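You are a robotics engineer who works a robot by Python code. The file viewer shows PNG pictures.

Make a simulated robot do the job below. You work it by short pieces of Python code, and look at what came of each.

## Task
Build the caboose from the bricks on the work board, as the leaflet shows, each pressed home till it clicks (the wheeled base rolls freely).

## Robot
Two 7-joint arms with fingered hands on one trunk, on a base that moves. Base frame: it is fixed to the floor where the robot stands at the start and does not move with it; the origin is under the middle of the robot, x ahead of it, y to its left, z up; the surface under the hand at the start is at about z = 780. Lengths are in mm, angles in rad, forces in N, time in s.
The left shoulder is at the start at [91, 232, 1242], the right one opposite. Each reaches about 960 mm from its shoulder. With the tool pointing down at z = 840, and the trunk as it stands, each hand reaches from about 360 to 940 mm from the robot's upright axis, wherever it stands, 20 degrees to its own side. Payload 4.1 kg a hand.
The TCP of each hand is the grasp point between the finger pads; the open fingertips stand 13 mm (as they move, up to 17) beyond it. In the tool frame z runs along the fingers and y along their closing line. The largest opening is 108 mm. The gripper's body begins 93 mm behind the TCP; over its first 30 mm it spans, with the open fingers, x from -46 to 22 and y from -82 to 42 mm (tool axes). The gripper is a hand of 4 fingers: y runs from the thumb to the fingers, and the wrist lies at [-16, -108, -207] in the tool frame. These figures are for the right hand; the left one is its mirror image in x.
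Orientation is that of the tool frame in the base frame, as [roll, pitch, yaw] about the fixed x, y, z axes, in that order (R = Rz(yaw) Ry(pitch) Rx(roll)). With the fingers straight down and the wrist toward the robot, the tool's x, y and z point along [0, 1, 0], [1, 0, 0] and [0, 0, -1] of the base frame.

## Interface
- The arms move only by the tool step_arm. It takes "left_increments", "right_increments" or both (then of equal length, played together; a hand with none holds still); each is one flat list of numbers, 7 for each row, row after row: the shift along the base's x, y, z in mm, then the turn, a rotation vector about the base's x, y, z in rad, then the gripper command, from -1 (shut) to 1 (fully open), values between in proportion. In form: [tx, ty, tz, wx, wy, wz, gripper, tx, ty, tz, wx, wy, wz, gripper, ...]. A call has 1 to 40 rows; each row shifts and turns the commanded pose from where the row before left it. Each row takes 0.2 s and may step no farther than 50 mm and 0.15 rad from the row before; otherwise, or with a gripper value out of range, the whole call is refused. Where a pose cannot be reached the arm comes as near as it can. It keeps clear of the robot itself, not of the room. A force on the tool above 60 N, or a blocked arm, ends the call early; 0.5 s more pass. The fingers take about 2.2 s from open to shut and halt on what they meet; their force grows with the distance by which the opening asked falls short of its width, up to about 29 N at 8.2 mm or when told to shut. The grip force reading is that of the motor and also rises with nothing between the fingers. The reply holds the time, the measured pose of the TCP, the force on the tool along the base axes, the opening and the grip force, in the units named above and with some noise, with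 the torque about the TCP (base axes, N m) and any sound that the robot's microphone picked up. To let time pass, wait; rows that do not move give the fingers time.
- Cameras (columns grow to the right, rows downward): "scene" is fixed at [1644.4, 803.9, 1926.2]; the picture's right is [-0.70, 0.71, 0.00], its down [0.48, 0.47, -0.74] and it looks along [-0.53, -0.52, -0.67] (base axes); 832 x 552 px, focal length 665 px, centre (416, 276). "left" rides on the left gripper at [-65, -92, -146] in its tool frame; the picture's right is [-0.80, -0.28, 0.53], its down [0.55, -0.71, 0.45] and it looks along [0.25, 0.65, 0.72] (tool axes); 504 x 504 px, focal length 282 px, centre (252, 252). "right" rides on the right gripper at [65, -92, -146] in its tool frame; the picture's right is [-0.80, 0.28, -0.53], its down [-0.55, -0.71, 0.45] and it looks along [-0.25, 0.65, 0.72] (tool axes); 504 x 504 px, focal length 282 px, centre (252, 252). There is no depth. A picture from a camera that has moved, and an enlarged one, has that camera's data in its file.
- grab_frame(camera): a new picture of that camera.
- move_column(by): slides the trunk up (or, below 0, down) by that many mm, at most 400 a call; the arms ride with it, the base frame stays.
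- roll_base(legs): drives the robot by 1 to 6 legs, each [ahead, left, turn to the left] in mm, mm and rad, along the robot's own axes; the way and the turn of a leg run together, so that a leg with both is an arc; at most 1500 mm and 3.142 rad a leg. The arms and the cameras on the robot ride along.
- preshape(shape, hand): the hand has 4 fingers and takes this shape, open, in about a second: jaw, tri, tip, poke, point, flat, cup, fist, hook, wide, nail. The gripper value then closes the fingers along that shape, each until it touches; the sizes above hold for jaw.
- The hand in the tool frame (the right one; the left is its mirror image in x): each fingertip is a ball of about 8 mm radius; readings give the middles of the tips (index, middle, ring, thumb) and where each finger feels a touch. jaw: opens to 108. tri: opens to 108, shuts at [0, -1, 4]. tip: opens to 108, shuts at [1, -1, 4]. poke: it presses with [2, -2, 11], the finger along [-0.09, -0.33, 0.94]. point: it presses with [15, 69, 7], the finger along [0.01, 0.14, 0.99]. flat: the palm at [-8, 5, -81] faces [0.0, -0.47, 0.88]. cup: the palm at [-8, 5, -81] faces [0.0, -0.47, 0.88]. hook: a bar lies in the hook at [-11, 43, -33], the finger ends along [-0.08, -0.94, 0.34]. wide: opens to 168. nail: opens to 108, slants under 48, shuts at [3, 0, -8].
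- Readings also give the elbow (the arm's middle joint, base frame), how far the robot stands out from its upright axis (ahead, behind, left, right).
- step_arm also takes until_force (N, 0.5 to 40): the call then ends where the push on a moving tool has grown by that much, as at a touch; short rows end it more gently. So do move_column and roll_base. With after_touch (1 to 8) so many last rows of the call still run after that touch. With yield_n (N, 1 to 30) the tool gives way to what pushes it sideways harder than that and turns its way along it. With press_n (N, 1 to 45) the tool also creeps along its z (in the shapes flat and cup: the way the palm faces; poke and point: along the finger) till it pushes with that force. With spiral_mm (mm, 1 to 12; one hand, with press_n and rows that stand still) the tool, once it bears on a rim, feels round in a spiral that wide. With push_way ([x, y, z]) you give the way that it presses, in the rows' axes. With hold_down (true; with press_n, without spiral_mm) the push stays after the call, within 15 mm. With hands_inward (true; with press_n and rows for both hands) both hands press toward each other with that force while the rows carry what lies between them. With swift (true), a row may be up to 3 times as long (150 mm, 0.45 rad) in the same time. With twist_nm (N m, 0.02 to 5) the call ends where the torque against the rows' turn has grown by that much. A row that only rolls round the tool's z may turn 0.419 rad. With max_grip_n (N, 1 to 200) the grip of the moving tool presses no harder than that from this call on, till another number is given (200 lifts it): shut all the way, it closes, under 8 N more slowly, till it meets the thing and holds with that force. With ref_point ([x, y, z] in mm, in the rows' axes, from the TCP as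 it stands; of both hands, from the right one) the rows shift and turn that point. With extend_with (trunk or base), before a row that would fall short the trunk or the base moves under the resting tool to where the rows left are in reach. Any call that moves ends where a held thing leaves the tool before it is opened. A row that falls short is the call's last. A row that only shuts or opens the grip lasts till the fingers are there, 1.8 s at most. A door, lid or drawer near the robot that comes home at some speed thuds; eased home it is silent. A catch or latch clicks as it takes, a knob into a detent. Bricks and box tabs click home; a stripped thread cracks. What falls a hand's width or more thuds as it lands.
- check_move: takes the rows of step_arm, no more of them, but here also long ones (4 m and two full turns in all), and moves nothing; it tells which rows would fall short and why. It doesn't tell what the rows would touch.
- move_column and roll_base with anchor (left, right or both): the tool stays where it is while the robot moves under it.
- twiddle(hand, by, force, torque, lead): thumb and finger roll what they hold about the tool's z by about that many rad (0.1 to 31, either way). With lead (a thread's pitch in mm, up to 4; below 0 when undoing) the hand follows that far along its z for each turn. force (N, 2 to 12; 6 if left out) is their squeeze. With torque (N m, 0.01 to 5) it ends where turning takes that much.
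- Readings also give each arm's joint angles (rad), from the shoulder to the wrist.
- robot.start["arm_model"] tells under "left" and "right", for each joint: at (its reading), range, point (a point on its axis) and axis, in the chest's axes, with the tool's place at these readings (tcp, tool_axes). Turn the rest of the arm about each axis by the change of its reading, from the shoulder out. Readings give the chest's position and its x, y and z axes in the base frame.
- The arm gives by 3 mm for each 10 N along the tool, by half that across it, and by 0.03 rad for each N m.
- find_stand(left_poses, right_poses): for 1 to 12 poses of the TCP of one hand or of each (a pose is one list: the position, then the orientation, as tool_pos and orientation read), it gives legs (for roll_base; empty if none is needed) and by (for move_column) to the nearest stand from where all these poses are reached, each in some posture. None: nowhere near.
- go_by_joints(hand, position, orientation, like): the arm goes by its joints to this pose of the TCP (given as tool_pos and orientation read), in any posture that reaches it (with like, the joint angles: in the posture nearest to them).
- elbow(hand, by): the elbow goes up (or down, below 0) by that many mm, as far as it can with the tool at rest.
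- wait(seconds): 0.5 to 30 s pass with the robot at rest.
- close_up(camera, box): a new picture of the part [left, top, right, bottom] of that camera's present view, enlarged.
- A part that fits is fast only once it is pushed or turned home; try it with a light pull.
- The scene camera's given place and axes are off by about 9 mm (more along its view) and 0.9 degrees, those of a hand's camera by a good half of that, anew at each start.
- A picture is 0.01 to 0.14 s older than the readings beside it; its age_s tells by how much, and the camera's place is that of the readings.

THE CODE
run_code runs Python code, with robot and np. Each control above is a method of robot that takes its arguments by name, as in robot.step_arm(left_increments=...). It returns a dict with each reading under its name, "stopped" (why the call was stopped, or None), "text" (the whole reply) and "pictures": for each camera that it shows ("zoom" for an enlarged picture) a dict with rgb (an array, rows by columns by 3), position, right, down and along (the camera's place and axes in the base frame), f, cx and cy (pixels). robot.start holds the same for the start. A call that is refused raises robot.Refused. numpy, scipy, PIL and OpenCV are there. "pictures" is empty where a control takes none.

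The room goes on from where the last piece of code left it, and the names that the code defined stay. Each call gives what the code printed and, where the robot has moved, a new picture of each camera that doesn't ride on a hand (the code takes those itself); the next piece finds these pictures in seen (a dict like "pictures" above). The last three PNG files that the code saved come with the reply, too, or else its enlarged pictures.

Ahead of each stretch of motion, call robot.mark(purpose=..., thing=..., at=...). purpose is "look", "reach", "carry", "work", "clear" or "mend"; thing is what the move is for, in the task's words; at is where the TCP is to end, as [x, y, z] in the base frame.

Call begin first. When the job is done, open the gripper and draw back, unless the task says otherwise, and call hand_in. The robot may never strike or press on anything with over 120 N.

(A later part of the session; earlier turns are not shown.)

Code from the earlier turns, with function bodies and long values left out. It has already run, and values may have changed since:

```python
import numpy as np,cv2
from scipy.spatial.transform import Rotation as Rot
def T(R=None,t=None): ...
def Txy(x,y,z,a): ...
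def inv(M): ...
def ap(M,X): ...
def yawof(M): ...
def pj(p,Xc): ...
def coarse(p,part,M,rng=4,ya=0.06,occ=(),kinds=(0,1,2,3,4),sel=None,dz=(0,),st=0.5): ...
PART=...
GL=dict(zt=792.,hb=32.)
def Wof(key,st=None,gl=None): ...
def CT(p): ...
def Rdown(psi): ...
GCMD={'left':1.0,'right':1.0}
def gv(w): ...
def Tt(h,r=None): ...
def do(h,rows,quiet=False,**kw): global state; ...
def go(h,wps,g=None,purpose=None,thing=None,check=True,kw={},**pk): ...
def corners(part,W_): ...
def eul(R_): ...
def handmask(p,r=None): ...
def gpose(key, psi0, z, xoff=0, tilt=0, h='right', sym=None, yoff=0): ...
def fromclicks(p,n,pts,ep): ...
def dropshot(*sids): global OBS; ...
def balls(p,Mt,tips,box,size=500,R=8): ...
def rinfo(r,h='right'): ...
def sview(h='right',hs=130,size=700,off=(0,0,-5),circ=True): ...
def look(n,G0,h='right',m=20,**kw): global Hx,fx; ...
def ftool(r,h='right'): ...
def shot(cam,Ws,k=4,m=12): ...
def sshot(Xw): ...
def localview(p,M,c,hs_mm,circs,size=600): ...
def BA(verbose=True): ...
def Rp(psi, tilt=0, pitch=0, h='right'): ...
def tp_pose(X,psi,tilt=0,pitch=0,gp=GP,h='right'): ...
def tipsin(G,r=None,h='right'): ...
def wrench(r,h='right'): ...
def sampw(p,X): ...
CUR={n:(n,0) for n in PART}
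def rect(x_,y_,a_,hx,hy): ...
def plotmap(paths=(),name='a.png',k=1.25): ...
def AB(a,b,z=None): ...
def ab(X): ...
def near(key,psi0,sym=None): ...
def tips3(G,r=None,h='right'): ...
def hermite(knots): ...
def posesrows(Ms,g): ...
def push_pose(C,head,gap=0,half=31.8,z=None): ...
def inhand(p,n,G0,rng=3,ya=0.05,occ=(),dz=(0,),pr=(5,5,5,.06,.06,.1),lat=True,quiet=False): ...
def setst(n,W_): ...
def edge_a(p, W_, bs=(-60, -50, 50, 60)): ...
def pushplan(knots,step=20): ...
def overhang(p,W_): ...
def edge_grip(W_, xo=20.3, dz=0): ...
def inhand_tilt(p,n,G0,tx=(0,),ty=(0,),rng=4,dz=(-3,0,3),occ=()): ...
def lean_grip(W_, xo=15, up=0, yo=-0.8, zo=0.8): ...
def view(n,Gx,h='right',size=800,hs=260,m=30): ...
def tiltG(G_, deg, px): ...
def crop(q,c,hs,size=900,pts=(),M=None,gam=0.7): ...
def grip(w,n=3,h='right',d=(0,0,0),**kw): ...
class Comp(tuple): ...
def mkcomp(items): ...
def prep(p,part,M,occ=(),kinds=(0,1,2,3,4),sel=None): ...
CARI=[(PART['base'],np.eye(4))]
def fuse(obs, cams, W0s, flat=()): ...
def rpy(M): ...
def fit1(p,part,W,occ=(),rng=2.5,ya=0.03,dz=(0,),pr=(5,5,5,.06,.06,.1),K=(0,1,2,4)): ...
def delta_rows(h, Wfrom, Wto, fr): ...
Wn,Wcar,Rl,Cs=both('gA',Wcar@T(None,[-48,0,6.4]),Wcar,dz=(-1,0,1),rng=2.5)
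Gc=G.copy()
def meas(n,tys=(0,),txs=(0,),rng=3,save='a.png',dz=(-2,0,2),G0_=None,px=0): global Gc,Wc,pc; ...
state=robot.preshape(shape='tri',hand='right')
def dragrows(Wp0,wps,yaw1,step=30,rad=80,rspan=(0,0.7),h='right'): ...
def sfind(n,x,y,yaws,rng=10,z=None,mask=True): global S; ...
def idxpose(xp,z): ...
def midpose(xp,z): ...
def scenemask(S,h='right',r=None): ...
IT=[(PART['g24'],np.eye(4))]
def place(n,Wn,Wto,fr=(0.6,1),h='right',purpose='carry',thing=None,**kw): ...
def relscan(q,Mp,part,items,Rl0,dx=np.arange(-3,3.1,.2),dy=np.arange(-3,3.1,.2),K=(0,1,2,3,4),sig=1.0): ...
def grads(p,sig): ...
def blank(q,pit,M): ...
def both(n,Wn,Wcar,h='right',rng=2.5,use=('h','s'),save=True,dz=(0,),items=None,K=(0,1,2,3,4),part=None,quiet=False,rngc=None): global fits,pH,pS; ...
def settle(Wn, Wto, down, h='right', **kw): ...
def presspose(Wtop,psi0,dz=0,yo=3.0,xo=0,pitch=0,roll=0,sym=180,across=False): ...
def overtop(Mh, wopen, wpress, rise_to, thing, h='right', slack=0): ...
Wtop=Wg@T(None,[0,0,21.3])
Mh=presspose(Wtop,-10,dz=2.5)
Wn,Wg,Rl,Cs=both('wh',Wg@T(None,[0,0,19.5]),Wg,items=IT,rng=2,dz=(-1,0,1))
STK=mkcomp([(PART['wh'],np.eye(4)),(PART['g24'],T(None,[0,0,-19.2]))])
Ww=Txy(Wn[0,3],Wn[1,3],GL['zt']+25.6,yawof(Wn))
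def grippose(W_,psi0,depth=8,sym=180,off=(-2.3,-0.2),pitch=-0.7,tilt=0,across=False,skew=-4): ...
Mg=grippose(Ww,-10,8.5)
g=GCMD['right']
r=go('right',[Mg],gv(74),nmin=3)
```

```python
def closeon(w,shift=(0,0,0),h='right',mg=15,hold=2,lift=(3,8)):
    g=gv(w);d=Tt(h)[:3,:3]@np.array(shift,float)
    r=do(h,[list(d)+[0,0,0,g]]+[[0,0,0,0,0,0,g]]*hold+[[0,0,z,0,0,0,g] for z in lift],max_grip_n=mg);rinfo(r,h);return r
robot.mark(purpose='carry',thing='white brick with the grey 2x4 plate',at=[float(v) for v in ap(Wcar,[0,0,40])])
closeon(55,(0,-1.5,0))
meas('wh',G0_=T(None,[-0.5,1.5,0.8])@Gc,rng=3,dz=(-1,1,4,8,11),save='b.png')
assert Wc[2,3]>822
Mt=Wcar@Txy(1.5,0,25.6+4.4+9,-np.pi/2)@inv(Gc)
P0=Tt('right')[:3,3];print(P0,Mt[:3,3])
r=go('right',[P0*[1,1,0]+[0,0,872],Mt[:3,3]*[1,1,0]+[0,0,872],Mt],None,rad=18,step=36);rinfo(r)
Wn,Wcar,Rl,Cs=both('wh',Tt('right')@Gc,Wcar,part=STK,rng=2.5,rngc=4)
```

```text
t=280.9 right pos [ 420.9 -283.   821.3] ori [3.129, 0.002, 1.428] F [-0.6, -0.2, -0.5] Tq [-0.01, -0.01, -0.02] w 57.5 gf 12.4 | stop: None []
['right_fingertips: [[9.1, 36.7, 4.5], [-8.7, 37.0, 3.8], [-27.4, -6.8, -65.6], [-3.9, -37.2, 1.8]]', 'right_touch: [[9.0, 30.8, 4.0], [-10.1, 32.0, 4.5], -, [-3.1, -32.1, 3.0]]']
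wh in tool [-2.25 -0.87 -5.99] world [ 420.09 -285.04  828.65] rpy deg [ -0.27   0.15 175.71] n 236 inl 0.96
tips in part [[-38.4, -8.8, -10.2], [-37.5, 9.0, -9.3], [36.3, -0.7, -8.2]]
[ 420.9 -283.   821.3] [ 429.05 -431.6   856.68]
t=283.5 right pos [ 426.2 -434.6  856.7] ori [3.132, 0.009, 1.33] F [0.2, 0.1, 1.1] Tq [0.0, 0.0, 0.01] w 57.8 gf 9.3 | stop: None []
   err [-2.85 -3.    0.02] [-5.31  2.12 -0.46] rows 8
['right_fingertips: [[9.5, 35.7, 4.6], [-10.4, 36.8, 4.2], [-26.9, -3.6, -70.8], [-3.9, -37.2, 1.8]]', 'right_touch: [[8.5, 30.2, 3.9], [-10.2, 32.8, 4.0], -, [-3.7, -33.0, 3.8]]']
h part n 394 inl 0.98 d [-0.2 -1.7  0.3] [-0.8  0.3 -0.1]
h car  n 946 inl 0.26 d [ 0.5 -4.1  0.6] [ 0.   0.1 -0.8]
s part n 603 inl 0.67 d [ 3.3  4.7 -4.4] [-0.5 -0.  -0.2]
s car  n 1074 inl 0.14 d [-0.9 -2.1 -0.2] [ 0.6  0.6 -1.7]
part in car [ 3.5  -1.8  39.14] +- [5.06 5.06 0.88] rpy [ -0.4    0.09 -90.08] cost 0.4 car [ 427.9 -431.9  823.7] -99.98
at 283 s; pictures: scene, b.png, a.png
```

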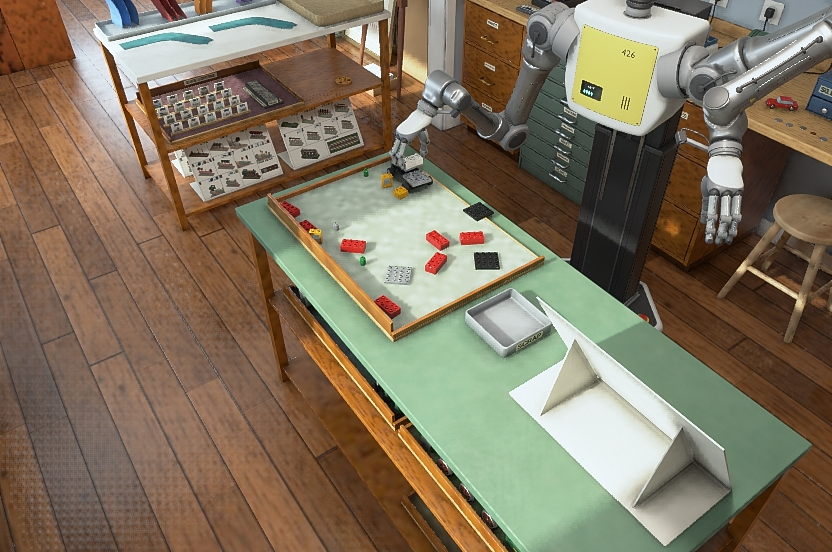

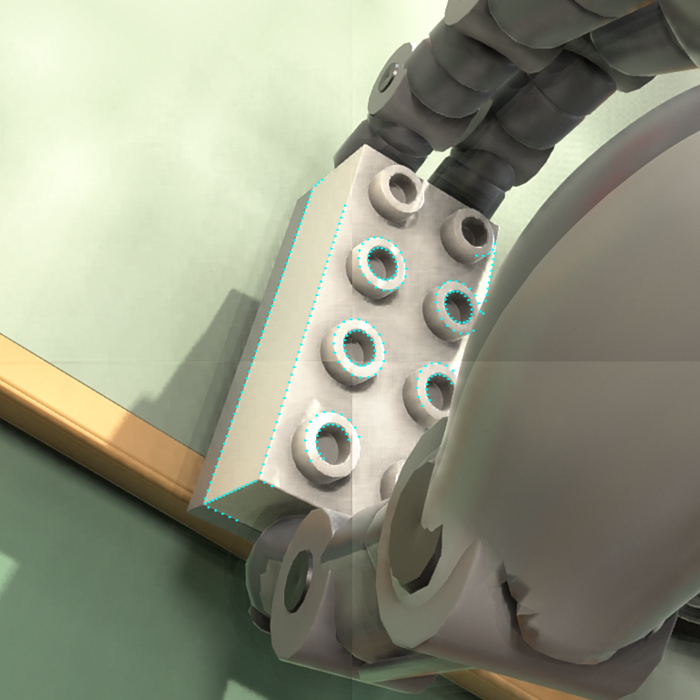

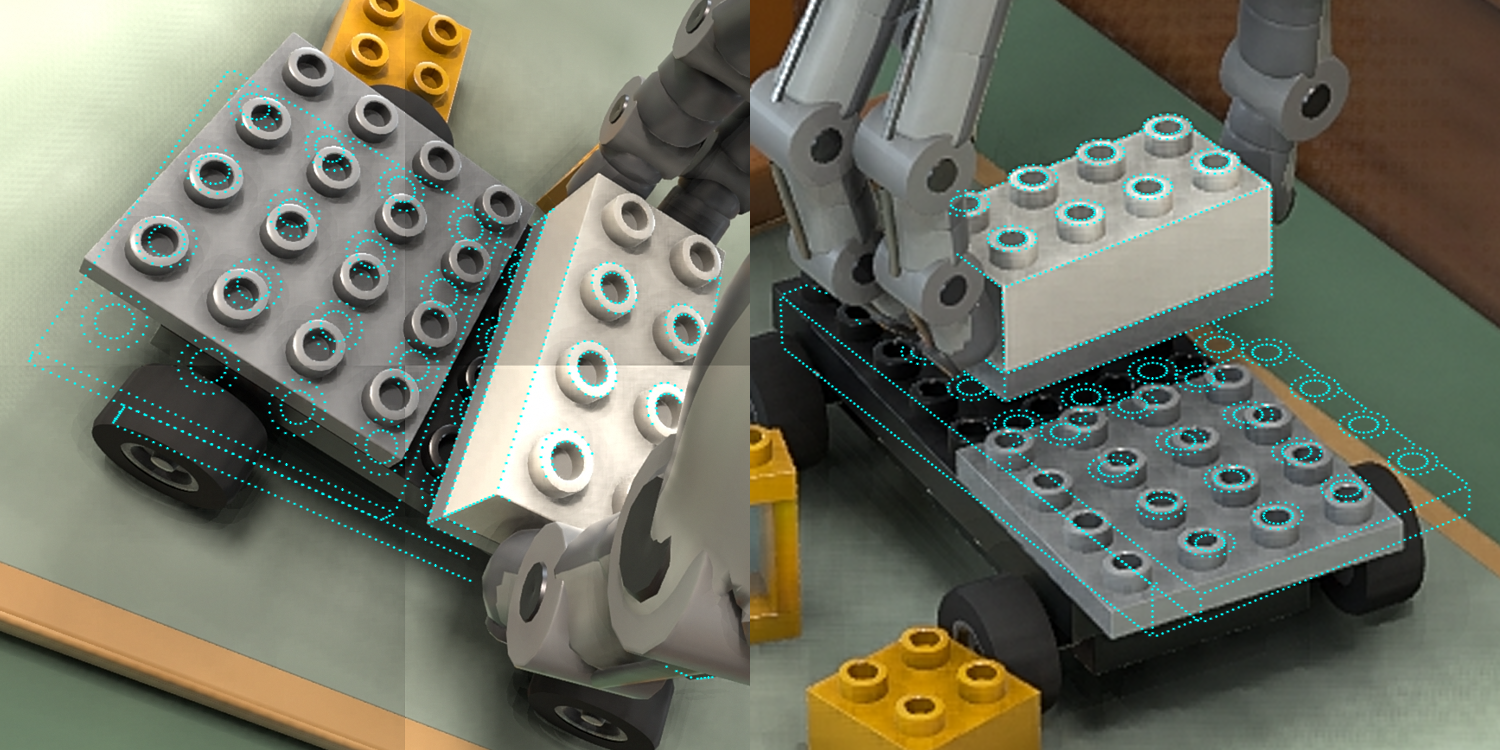

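```python
def findcar(q,Wg0,occ=(),yaws=np.arange(-12,12.1,1.5),rng=14):
    car=mkcomp(CARI);best=[]
    for ya in yaws:
        M,sc=coarse(q,car,inv(CT(q))@Wg0@Txy(0,0,0,np.radians(ya)),rng=rng,ya=0,occ=[(inv(CT(q))@W_,p_) for W_,p_ in occ],kinds=(0,1,2,4),st=1.0);best.append((sc,ya,CT(q)@M))
    best.sort(key=lambda b:-b[0]);print([(round(b[0],2),b[1],np.round(b[2][:2,3],1).tolist()) for b in best[:4]]);W_=best[0][2];return Txy(W_[0,3],W_[1,3],Wg0[2,3],yawof(W_))
Wc2=findcar(pH,Wcar,[(Wn@L,pt) for pt,L in STK.items])
Wn,Wcar,Rl,Cs=both('wh',Wn,Wc2,part=STK,rng=2,rngc=2.5)
print(state['right_joint angles'],state['right_elbow'])
```

```text
[(np.float64(1.81), np.float64(-7.5), [433.6, -433.7]), (np.float64(1.49), np.float64(-6.0), [434.3, -434.8]), (np.float64(1.24), np.float64(-9.0), [431.7, -433.2]), (np.float64(1.14), np.float64(-4.5), [435.6, -433.9])]
h part n 394 inl 0.97 d [ 0.3 -0.3  0.2] [-0.1  0.1  0. ]
h car  n 908 inl 0.96 d [ 0.5  0.4 -0.1] [-0.1  0.1  0.3]
s part n 603 inl 0.67 d [ 3.5  5.7 -4. ] [ 0.2 -0.2 -0.2]
s car  n 1156 inl 0.62 d [-0.7  2.2  0.5] [-0.1 -0.   0.4]
part in car [ 2.97 -8.34 39.93] +- [0.23 0.23 0.25] rpy [ -0.58   0.13 -82.94] cost 1.0 car [ 434.3 -434.5  823.6] -107.13
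[-0.093, 0.265, 0.257, 2.395, 0.234, -1.695, 0.176] [62.3, -347.8, 846.7]
at 283 s; pictures: a.png
```

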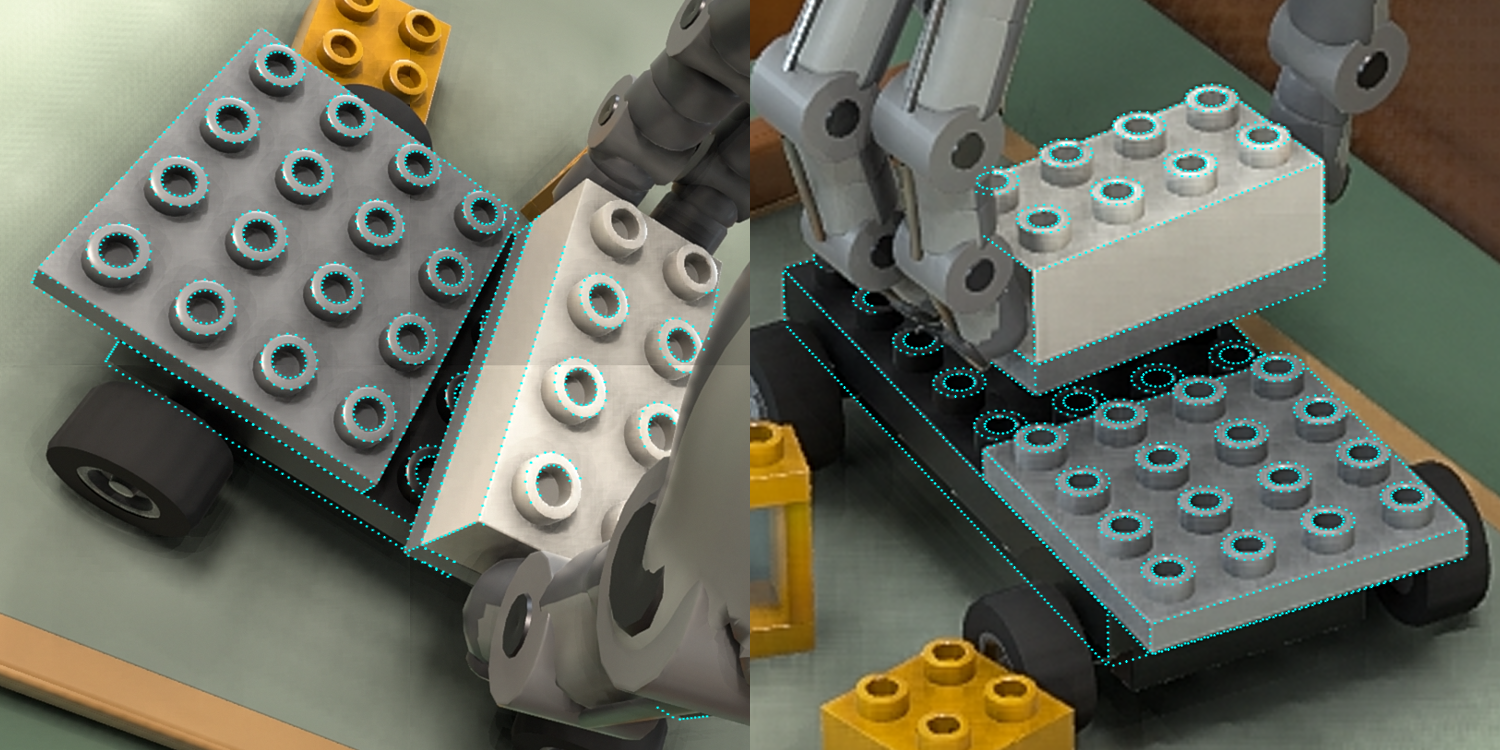

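```python
Wn=place('wh',Wn,Wcar@Txy(1.3,0,25.6+4.4+2.6,-np.pi/2),fr=(0.6,1),thing='white brick with the grey 2x4 plate')
Wn,Wcar,Rl,Cs=both('wh',Wn,Wcar,part=STK,rng=2,rngc=2)
```

```text
t=285.1 right pos [ 437.4 -434.5  850.4] ori [3.129, 0.019, 1.205] F [0.3, -0.3, -0.5] Tq [0.01, 0.01, 0.03] w 58.1 gf 10.4 | stop: None []
['right_fingertips: [[9.1, 35.5, 3.6], [-10.4, 36.8, 4.2], [-26.9, -3.6, -70.8], [-3.9, -37.2, 1.8]]', 'right_touch: [[9.0, 30.5, 3.8], [-9.4, 31.8, 3.9], -, [-2.9, -33.5, 2.3]]']
h part n 393 inl 0.97 d [-0.4  1.  -1. ] [0.9 0.5 0. ]
h car  n 906 inl 0.94 d [-1.   1.1 -0.2] [0.2 0.1 0.1]
s part n 612 inl 0.63 d [ 3.2  8.  -5.1] [ 1.1  0.1 -0.3]
s car  n 843 inl 0.68 d [-0.3  0.7 -0. ] [-0.1 -0.2 -0.1]
part in car [ 1.29  1.52 33.14] +- [0.23 0.23 0.27] rpy [  0.91   0.66 -90.17] cost 0.7 car [ 435.6 -434.   823.6] -107.08
at 285 s; pictures: scene, a.png
```

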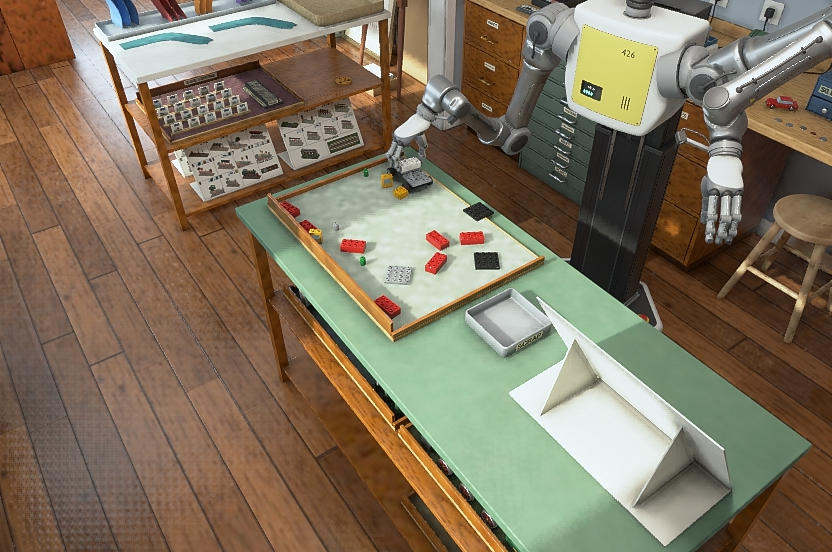

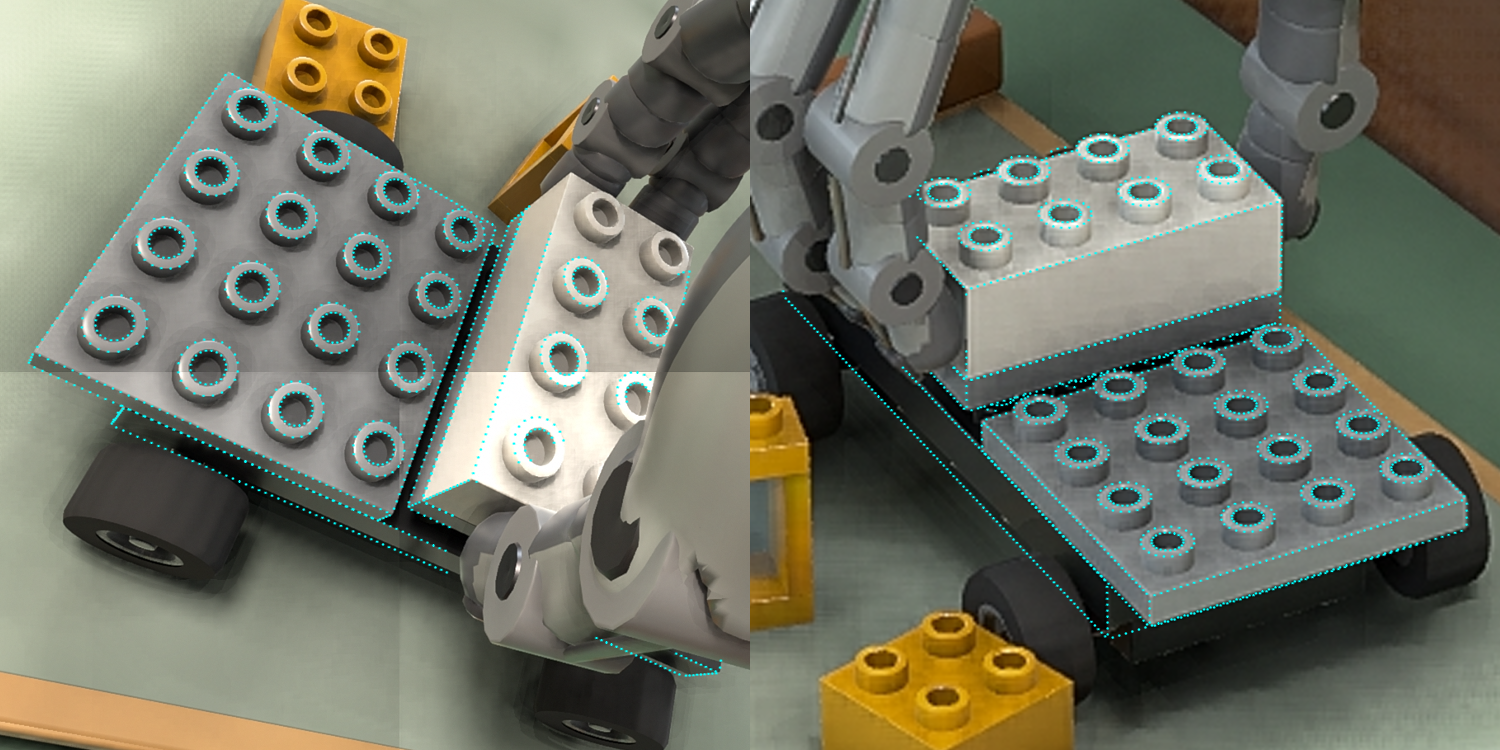

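```python
Wn=place('wh',Wn,Wcar@Txy(0.6,0.15,25.6+4.4+0.9,-np.pi/2),fr=(1,))
Wn,Wcar,Rl,Cs=both('wh',Wn,Wcar,part=STK,rng=1.5,rngc=2)
```

```text
t=285.8 right pos [ 435.9 -432.3  848. ] ori [-3.139, 0.004, 1.207] F [-0.9, 0.5, 0.3] Tq [0.02, 0.0, 0.03] w 58.0 gf 10.1 | stop: None []
['right_fingertips: [[10.1, 35.2, 4.4], [-10.4, 36.8, 4.2], [-26.9, -3.6, -70.8], [-3.9, -37.2, 1.8]]', 'right_touch: [[8.7, 30.4, 3.5], [-10.2, 32.1, 4.3], -, [-2.9, -33.0, 2.8]]']
h part n 392 inl 0.97 d [0.9 0.7 0.2] [ 0.1  0.  -0.1]
h car  n 849 inl 0.94 d [ 0.  -1.4 -0.4] [0.1 0.1 0. ]
s part n 547 inl 0.65 d [ 3.1  7.  -3.6] [ 0.4 -0.4 -0.4]
s car  n 774 inl 0.7 d [ 0.5 -0.3  0. ] [-0.1 -0.2 -0.2]
part in car [ 0.29 -0.14 31.47] +- [0.22 0.23 0.28] rpy [  0.11  -0.29 -90.13] cost 1.0 car [ 434.6 -433.9  823.6] -107.15
at 286 s; pictures: scene, a.png
```

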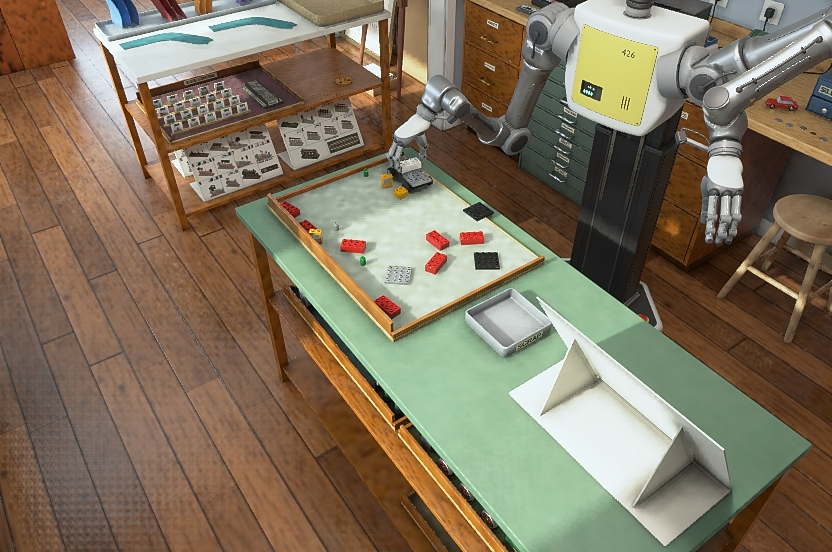

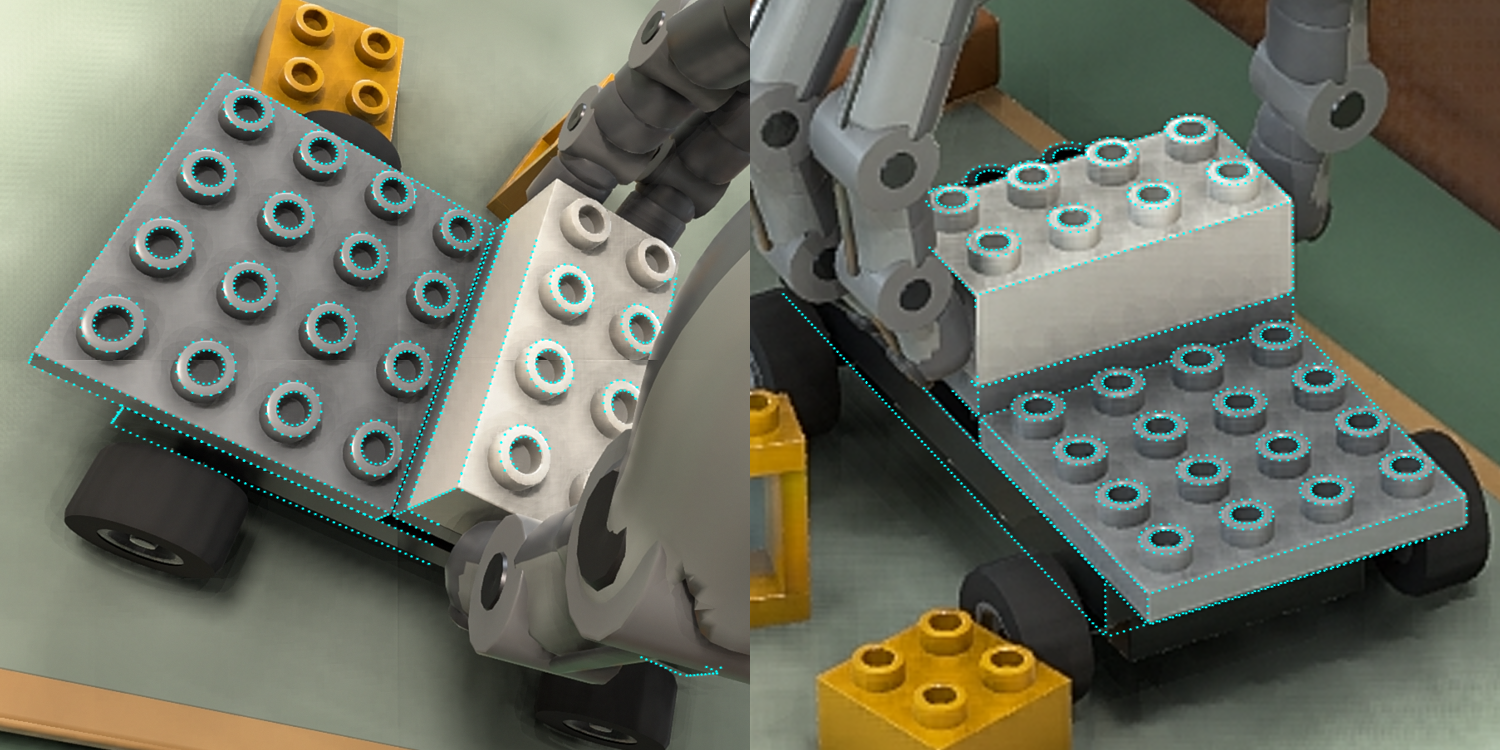

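```python
robot.mark(purpose='work',thing='white brick with the grey 2x4 plate',at=[float(v) for v in Tt('right')[:3,3]-[0,0,6]])
g=GCMD['right'];g2=gv(50);eu=Wcar[:3,0];ev=Wcar[:3,1]
M0=Tt('right');r=do('right',[list(-eu*0.2+[0,0,-2])+[0,0,0,g],[0,0,-2,0,0,0,g],[0,0,-1.5,0,0,0,g2],[0,0,-3,0,0,0,g2],[0,0,-3,0,0,0,g2],[0,0,-3,0,0,0,g2]],max_grip_n=24);rinfo(r);wrench(r)
Wn,Wcar,Rl,Cs=both('wh',Wcar@Txy(0,0,26.5,-np.pi/2),Wcar,part=STK,rng=2,rngc=2,dz=(-1,0,1,2))
print(ap(inv(Wn)@Tt('right'),np.array(state['right_fingertips']))[[0,1,3]])
```

```text
t=287.5 right pos [ 436.3 -434.1  842.8] ori [3.136, 0.006, 1.205] F [-0.9, -0.6, 19.8] Tq [-0.02, 0.0, 0.06] w 55.4 gf 18.4 | stop: None []
['right_fingertips: [[10.0, 33.5, 4.1], [-9.4, 35.9, 4.2], [-27.2, -5.0, -71.0], [-3.9, -37.2, 1.8]]', 'right_touch: [[10.6, 30.4, 4.0], [-9.2, 30.4, 3.4], -, [-2.9, -33.5, 2.7]]']
   Fz 19.8 bearing point along y 0.0 along x -1.0
h part n 358 inl 0.84 d [0.7 1.5 3. ] [0.  0.1 0.3]
h car  n 841 inl 0.93 d [ 1.1 -0.8  1.1] [0.2 0.2 0.1]
s part n 535 inl 0.64 d [ 1.6  5.  -1.3] [ 0.4 -0.3 -0.1]
s car  n 735 inl 0.68 d [-0.3  0.9  0.2] [-0.1 -0.  -0. ]
part in car [ 0.37  0.07 28.46] +- [0.22 0.23 0.26] rpy [  0.18  -0.07 -89.85] cost 1.9 car [ 434.  -434.8  823.6] -107.14
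[[-36.09  -9.41 -13.19]
 [-37.14  10.11 -13.23]
 [ 35.42  -0.45 -11.33]]
at 288 s; pictures: scene, a.png
```

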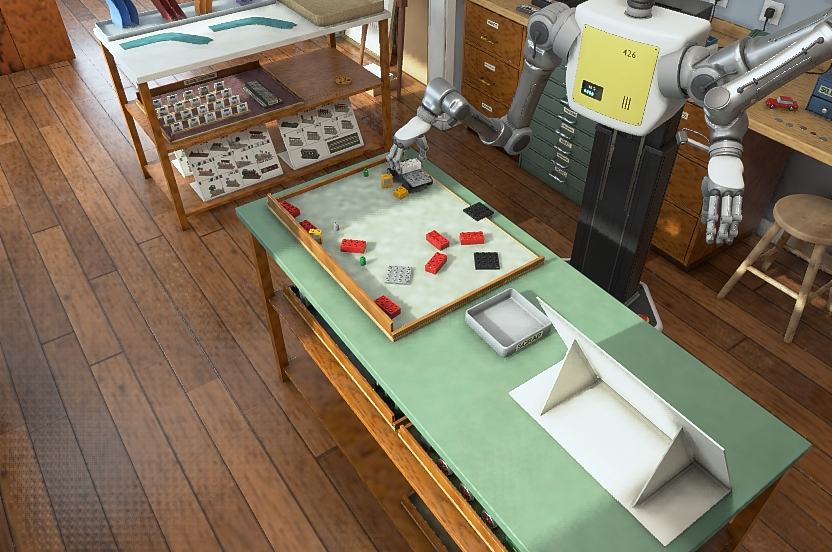

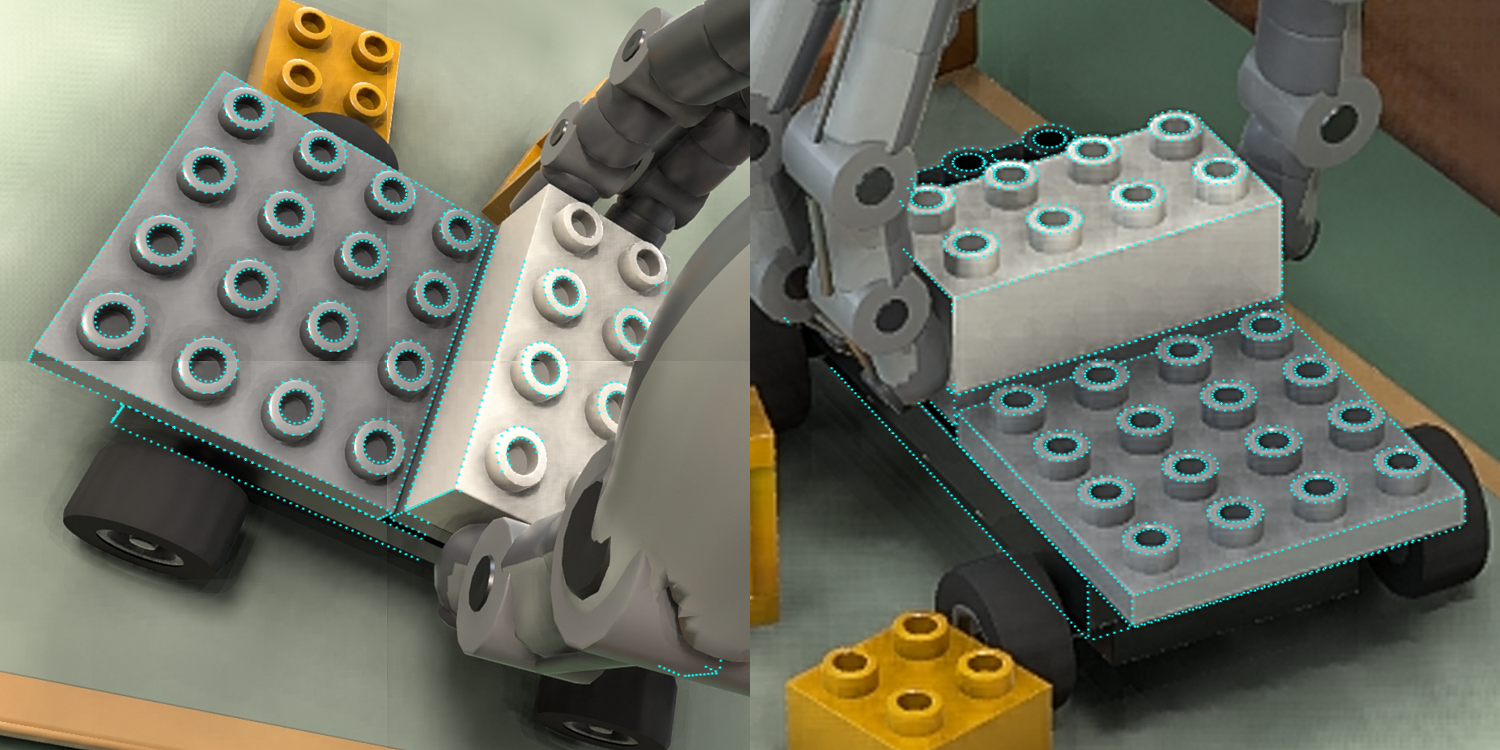

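```python
r=do('right',[[0,0,-3,0,0,0,g2],[0,0,-3,0,0,0,g2]],max_grip_n=29);rinfo(r);wrench(r)
Wn,Wcar,Rl,Cs=both('wh',Wcar@Txy(0,0,26.5,-np.pi/2),Wcar,part=STK,rng=2,rngc=2,dz=(-1,0,1,2))
print(ap(inv(Wn)@Tt('right'),np.array(state['right_fingertips']))[[0,1,3]])
```

```text
t=288.6 right pos [ 436.  -433.5  831.5] ori [3.137, 0.0, 1.208] F [0.5, 0.4, 8.3] Tq [-0.06, -0.06, -0.04] w 53.4 gf 12.1 | stop: None []
['right_fingertips: [[9.0, 33.6, 4.3], [-8.7, 34.5, 4.1], [-27.2, -5.0, -71.0], [-3.9, -36.8, 2.4]]', 'right_touch: [[8.7, 30.2, 4.4], [-9.2, 31.1, 2.9], -, [-2.7, -33.4, 1.3]]']
   Fz 8.3 bearing point along y 9.0 along x -4.0
h part n 196 inl 0.64 d [ 0.1 -0.9  1.5] [-1.   3.1  1.1]
h car  n 836 inl 0.92 d [-2.2  0.   0.2] [0.1 0.2 0. ]
s part n 506 inl 0.55 d [ 0.8  4.3 -2.2] [-4.3 -0.3 -0.3]
s car  n 722 inl 0.69 d [-2.3  1.4  0.4] [-0.2 -0.   0. ]
part in car [ 1.97 -0.03 27.12] +- [0.28 0.25 0.32] rpy [ -3.     0.31 -89.86] cost 5.2 car [ 435.  -433.2  823.6] -107.13
[[-35.07  -7.42 -24.  ]
 [-34.8   10.26 -22.88]
 [ 36.02   0.67 -21.62]]
at 289 s; pictures: scene, a.png
```

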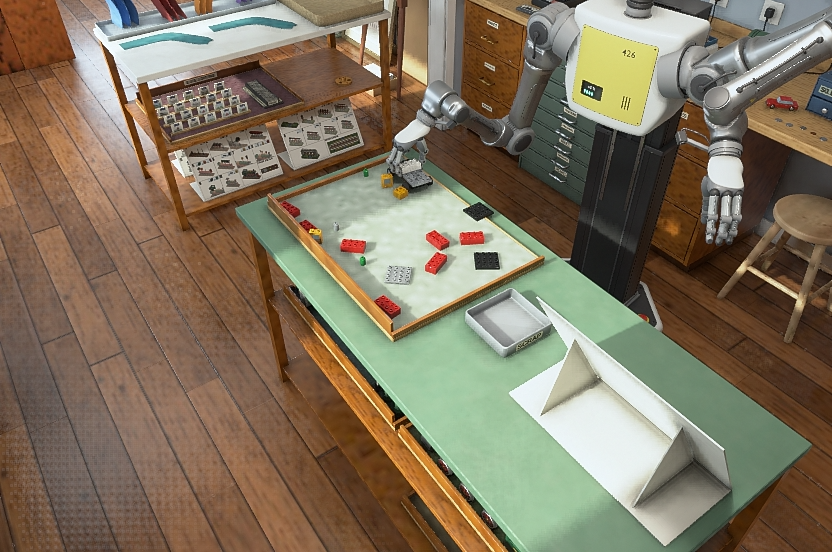

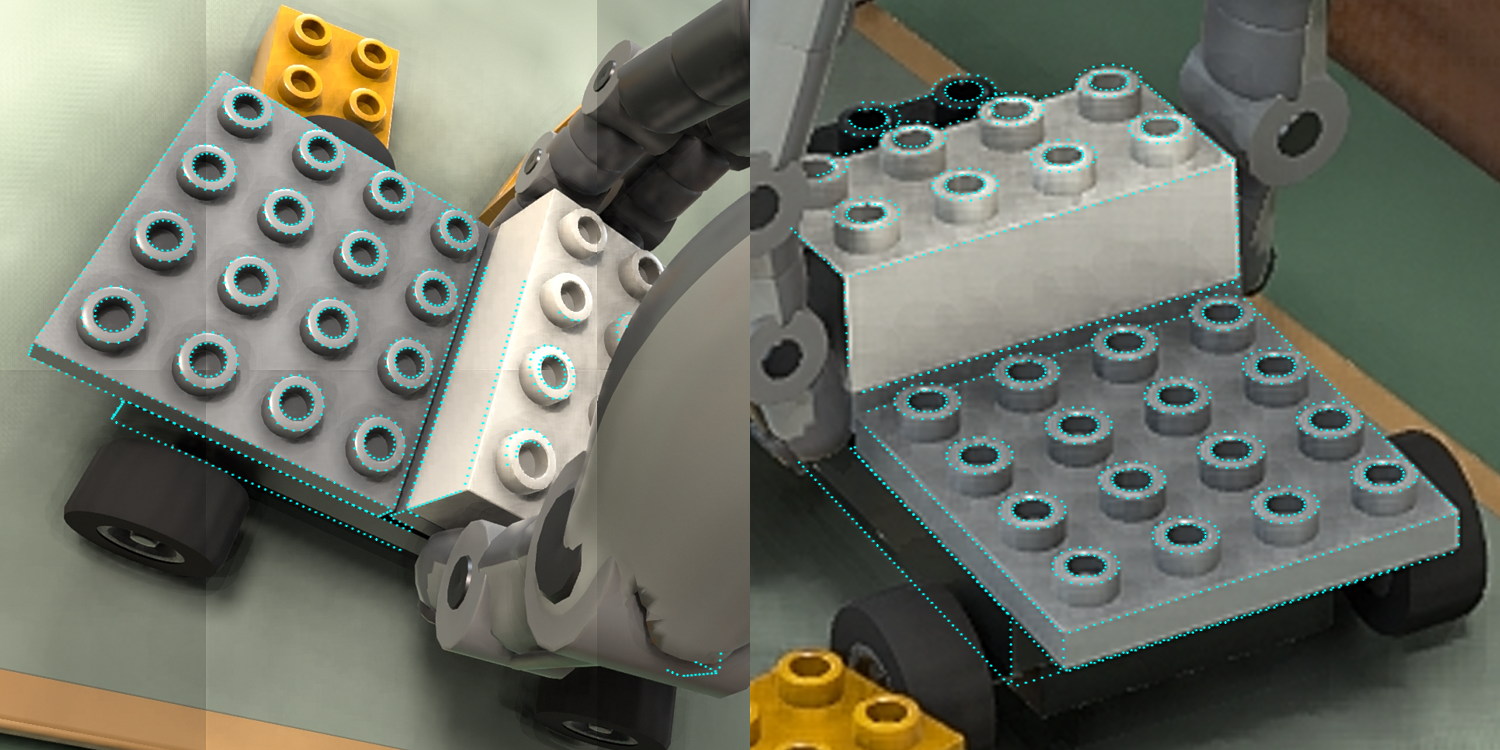

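```python
S=sshot(np.array([480,-445,825.]));Wa=Wof(CUR['wA'])
c=pj(S,ap(inv(CT(S)),np.array([480,-445,825.])))
crop(S,c,130,900).save('a.png')
print(ap(inv(Wcar),corners(PART['wA'],Wa)).round(1))
f=fit1(S,PART['wA'],Wa,rng=3);print(inv(Wa)@CT(S)@f['M'],f['inl'])
```

```text
[[  0.9  93.8  11.2]
 [  0.8  93.8 -32.2]
 [ 16.4  89.8  11.2]
 [ 16.3  89.8 -32.2]
 [ -7.1  62.8  11.2]
 [ -7.1  62.8 -32.2]
 [  8.4  58.8  11.2]
 [  8.3  58.8 -32.2]]
[[ 1.    0.01 -0.    0.24]
 [-0.01  1.   -0.03  0.49]
 [ 0.    0.03  1.   -0.34]
 [ 0.    0.    0.    1.  ]] 0.726457399103139
at 289 s; pictures: a.png
```

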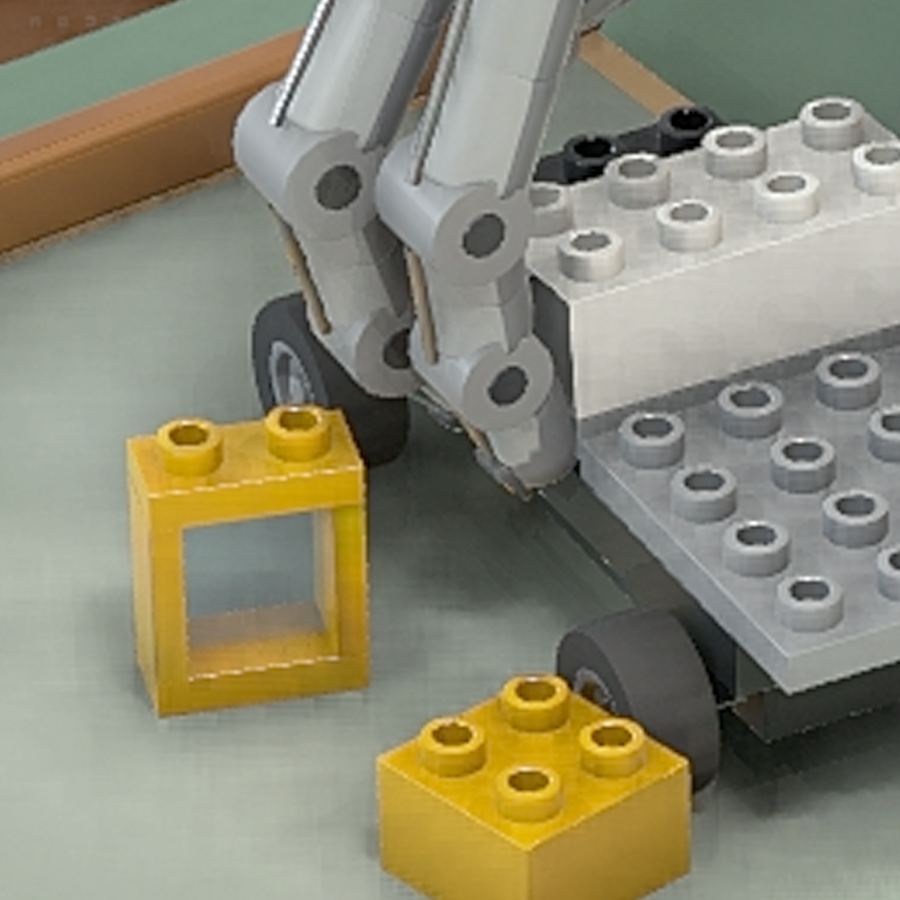

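```python
def overtop(Mh,wopen,wpress,thing,h='right',slack=0):
    # let go, rise, bring the tips together over the part
    robot.mark(purpose='work',thing=thing,at=[float(v) for v in Mh[:3,3]])
    g=GCMD[h];P0=Tt(h)[:3,3];M0=Tt(h);rv=Rot.from_matrix(Mh[:3,:3]@M0[:3,:3].T).as_rotvec();d=Mh[:3,3]-P0;up=d[2]+1
    rows=([[0,0,slack,0,0,0,g]] if slack>0.1 else [])+[[0,0,0,0,0,0,gv(wopen)],[0,0,up*.3,0,0,0,gv(wopen)],[0,0,up*.5,0,0,0,gv(wopen)],[d[0]*.3,d[1]*.3,up*.2]+list(rv*.3)+[gv(wpress)],[d[0]*.4,d[1]*.4,0]+list(rv*.4)+[gv(wpress)],[d[0]*.3,d[1]*.3,-1]+list(rv*.3)+[gv(wpress)],[0,0,0,0,0,0,gv(wpress)]]
    r=do(h,rows,max_grip_n=200);rinfo(r,h);print('   err',Tt(h)[:3,3]-Mh[:3,3]);return r
def press(total,h='right',**kw):
    g=GCMD[h];r=do(h,[[0,0,-total*k,0,0,0,g] for k in(.14,.24,.27,.22,.13)],**kw);rinfo(r,h);wrench(r,h);return 'click' in r['text']
def tipsrel(W_,h='right'): return np.round(ap(inv(W_)@Tt(h),np.array([t for t in state[h+'_fingertips'] if t[2]>-30])),1).tolist()
Mh=presspose(Wcar@Txy(0.5,0,27.5,-np.pi/2),-17,dz=2.5)
overtop(Mh,65,27,'white brick with the grey 2x4 plate',slack=2.5)
Wn,Wcar,Rl,Cs=both('wh',Wn,Wcar,part=STK,rng=2,rngc=2.5,dz=(-1,0,1))
print(tipsrel(Wcar@T(None,[0,0,25.6])))
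```

```text
t=291.6 right pos [ 438.3 -432.9  870.5] ori [-3.135, -0.003, 1.27] F [0.1, -0.9, -0.2] Tq [0.0, -0.02, -0.03] w 34.2 gf 0.0 | stop: None []
['right_fingertips: [[9.6, 21.2, 3.9], [-8.7, 21.2, 4.0], [-27.0, -8.4, -60.3], [-2.0, -28.8, 3.4]]']
   err [ 0.54  1.6  -1.34]
h part n 488 inl 0.87 d [ 0.1  0.8 -1. ] [-1.2 -0.2 -0.2]
h car  n 940 inl 0.93 d [ 0.6 -0.2 -0.6] [ 0.1 -0.1 -0.1]
s part n 494 inl 0.62 d [ 1.1  4.1 -2.2] [-1.8  0.   0.2]
s car  n 819 inl 0.65 d [-0.3  1.   0.5] [-0.2  0.   0. ]
part in car [ 2.07 -0.07 27.15] +- [0.21 0.16 0.26] rpy [ -4.42   0.25 -89.89] cost 1.2 car [ 434.9 -433.7  823.6] -107.14
[[-11.3, 24.1, 17.3], [7.0, 24.1, 17.1], [0.2, -25.9, 18.1]]
at 292 s; pictures: scene, a.png
```

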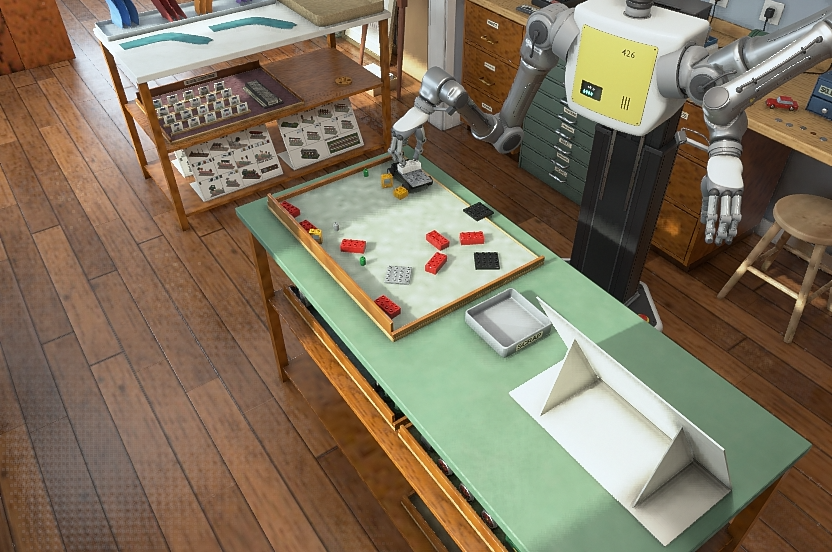

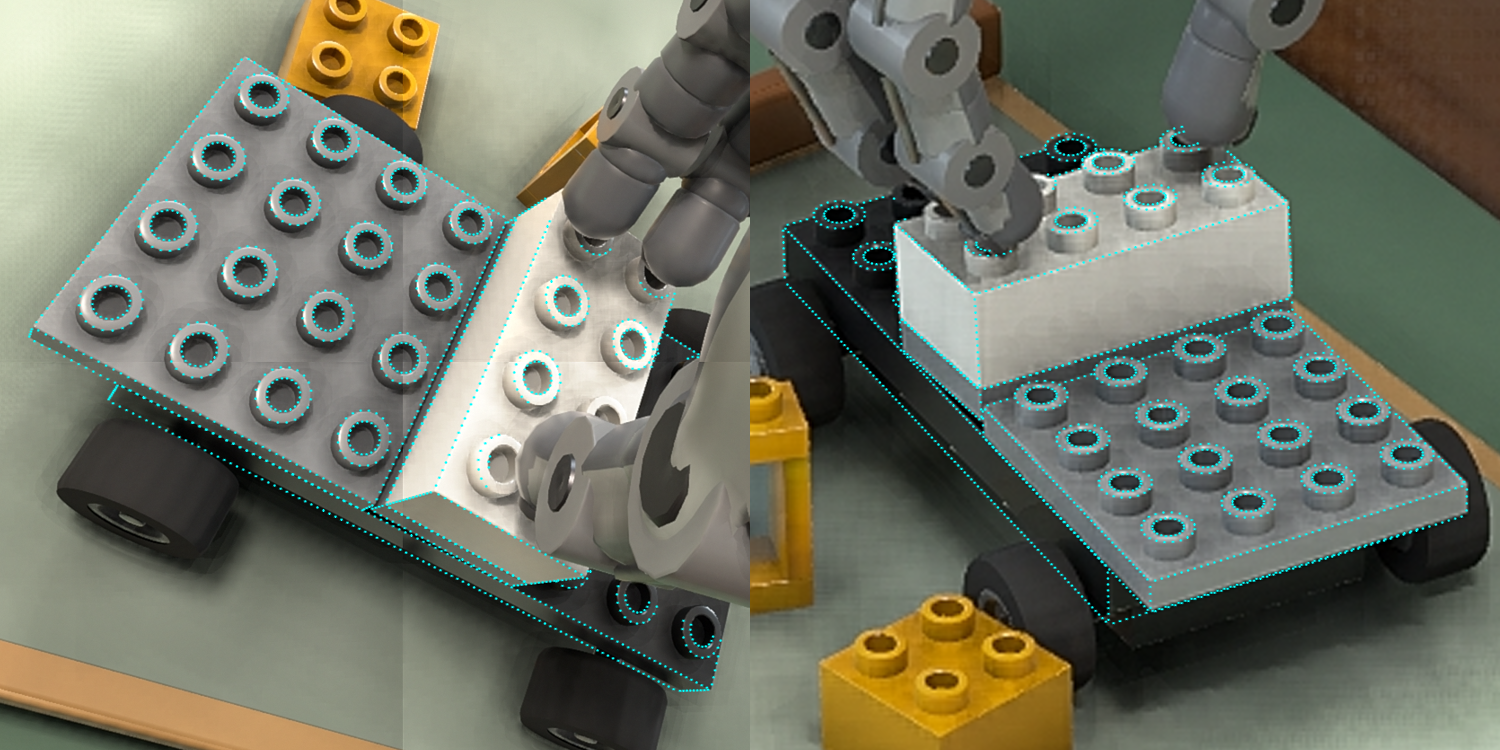

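```python
do('right',[list(Wcar[:3,0]*2.3+[0,0,-1])+[0,0,0,GCMD['right']]],quiet=True)
ok=press(18)
Wn,Wcar,Rl,Cs=both('wh',Wcar@Txy(0,0,25.6,-np.pi/2),Wcar,part=STK,rng=2,rngc=2.5,dz=(-1,0,1))
print(ok,tipsrel(Wcar@T(None,[0,0,25.6])))
```

```text
t=293.9 right pos [ 441.8 -436.8  865.6] ori [3.12, -0.006, 1.274] F [2.4, -0.6, 28.7] Tq [-0.01, -0.58, 0.1] w 28.3 gf 0.1 | stop: None []
['right_fingertips: [[9.1, 19.6, 4.1], [-9.1, 20.7, 3.6], [-27.3, -8.6, -59.2], [-1.2, -21.2, 3.2]]', 'right_touch: [[7.5, 21.6, 10.9], [-13.2, 17.3, 11.8], -, [2.1, -27.0, 10.3]]']
   Fz 28.7 bearing point along y 19.0 along x 6.0
h part n 441 inl 0.92 d [0.3 2.6 0.8] [ 0.3 -1.1 -0. ]
h car  n 952 inl 0.92 d [ 2.4 -0.9  0.4] [ 0.1 -0.1 -0.1]
s part n 470 inl 0.56 d [-0.1  3.8 -0.5] [ 0.7 -1.   0.3]
s car  n 831 inl 0.64 d [1.6 0.8 0.3] [-0.2  0.   0.1]
part in car [ 0.02  0.43 26.4 ] +- [0.21 0.16 0.25] rpy [  0.46  -1.01 -89.96] cost 1.1 car [ 433.9 -435.9  823.6] -107.13
False [[-10.7, 27.5, 12.8], [7.5, 28.6, 13.2], [-0.3, -13.3, 12.7]]
at 294 s; pictures: scene, a.png
```

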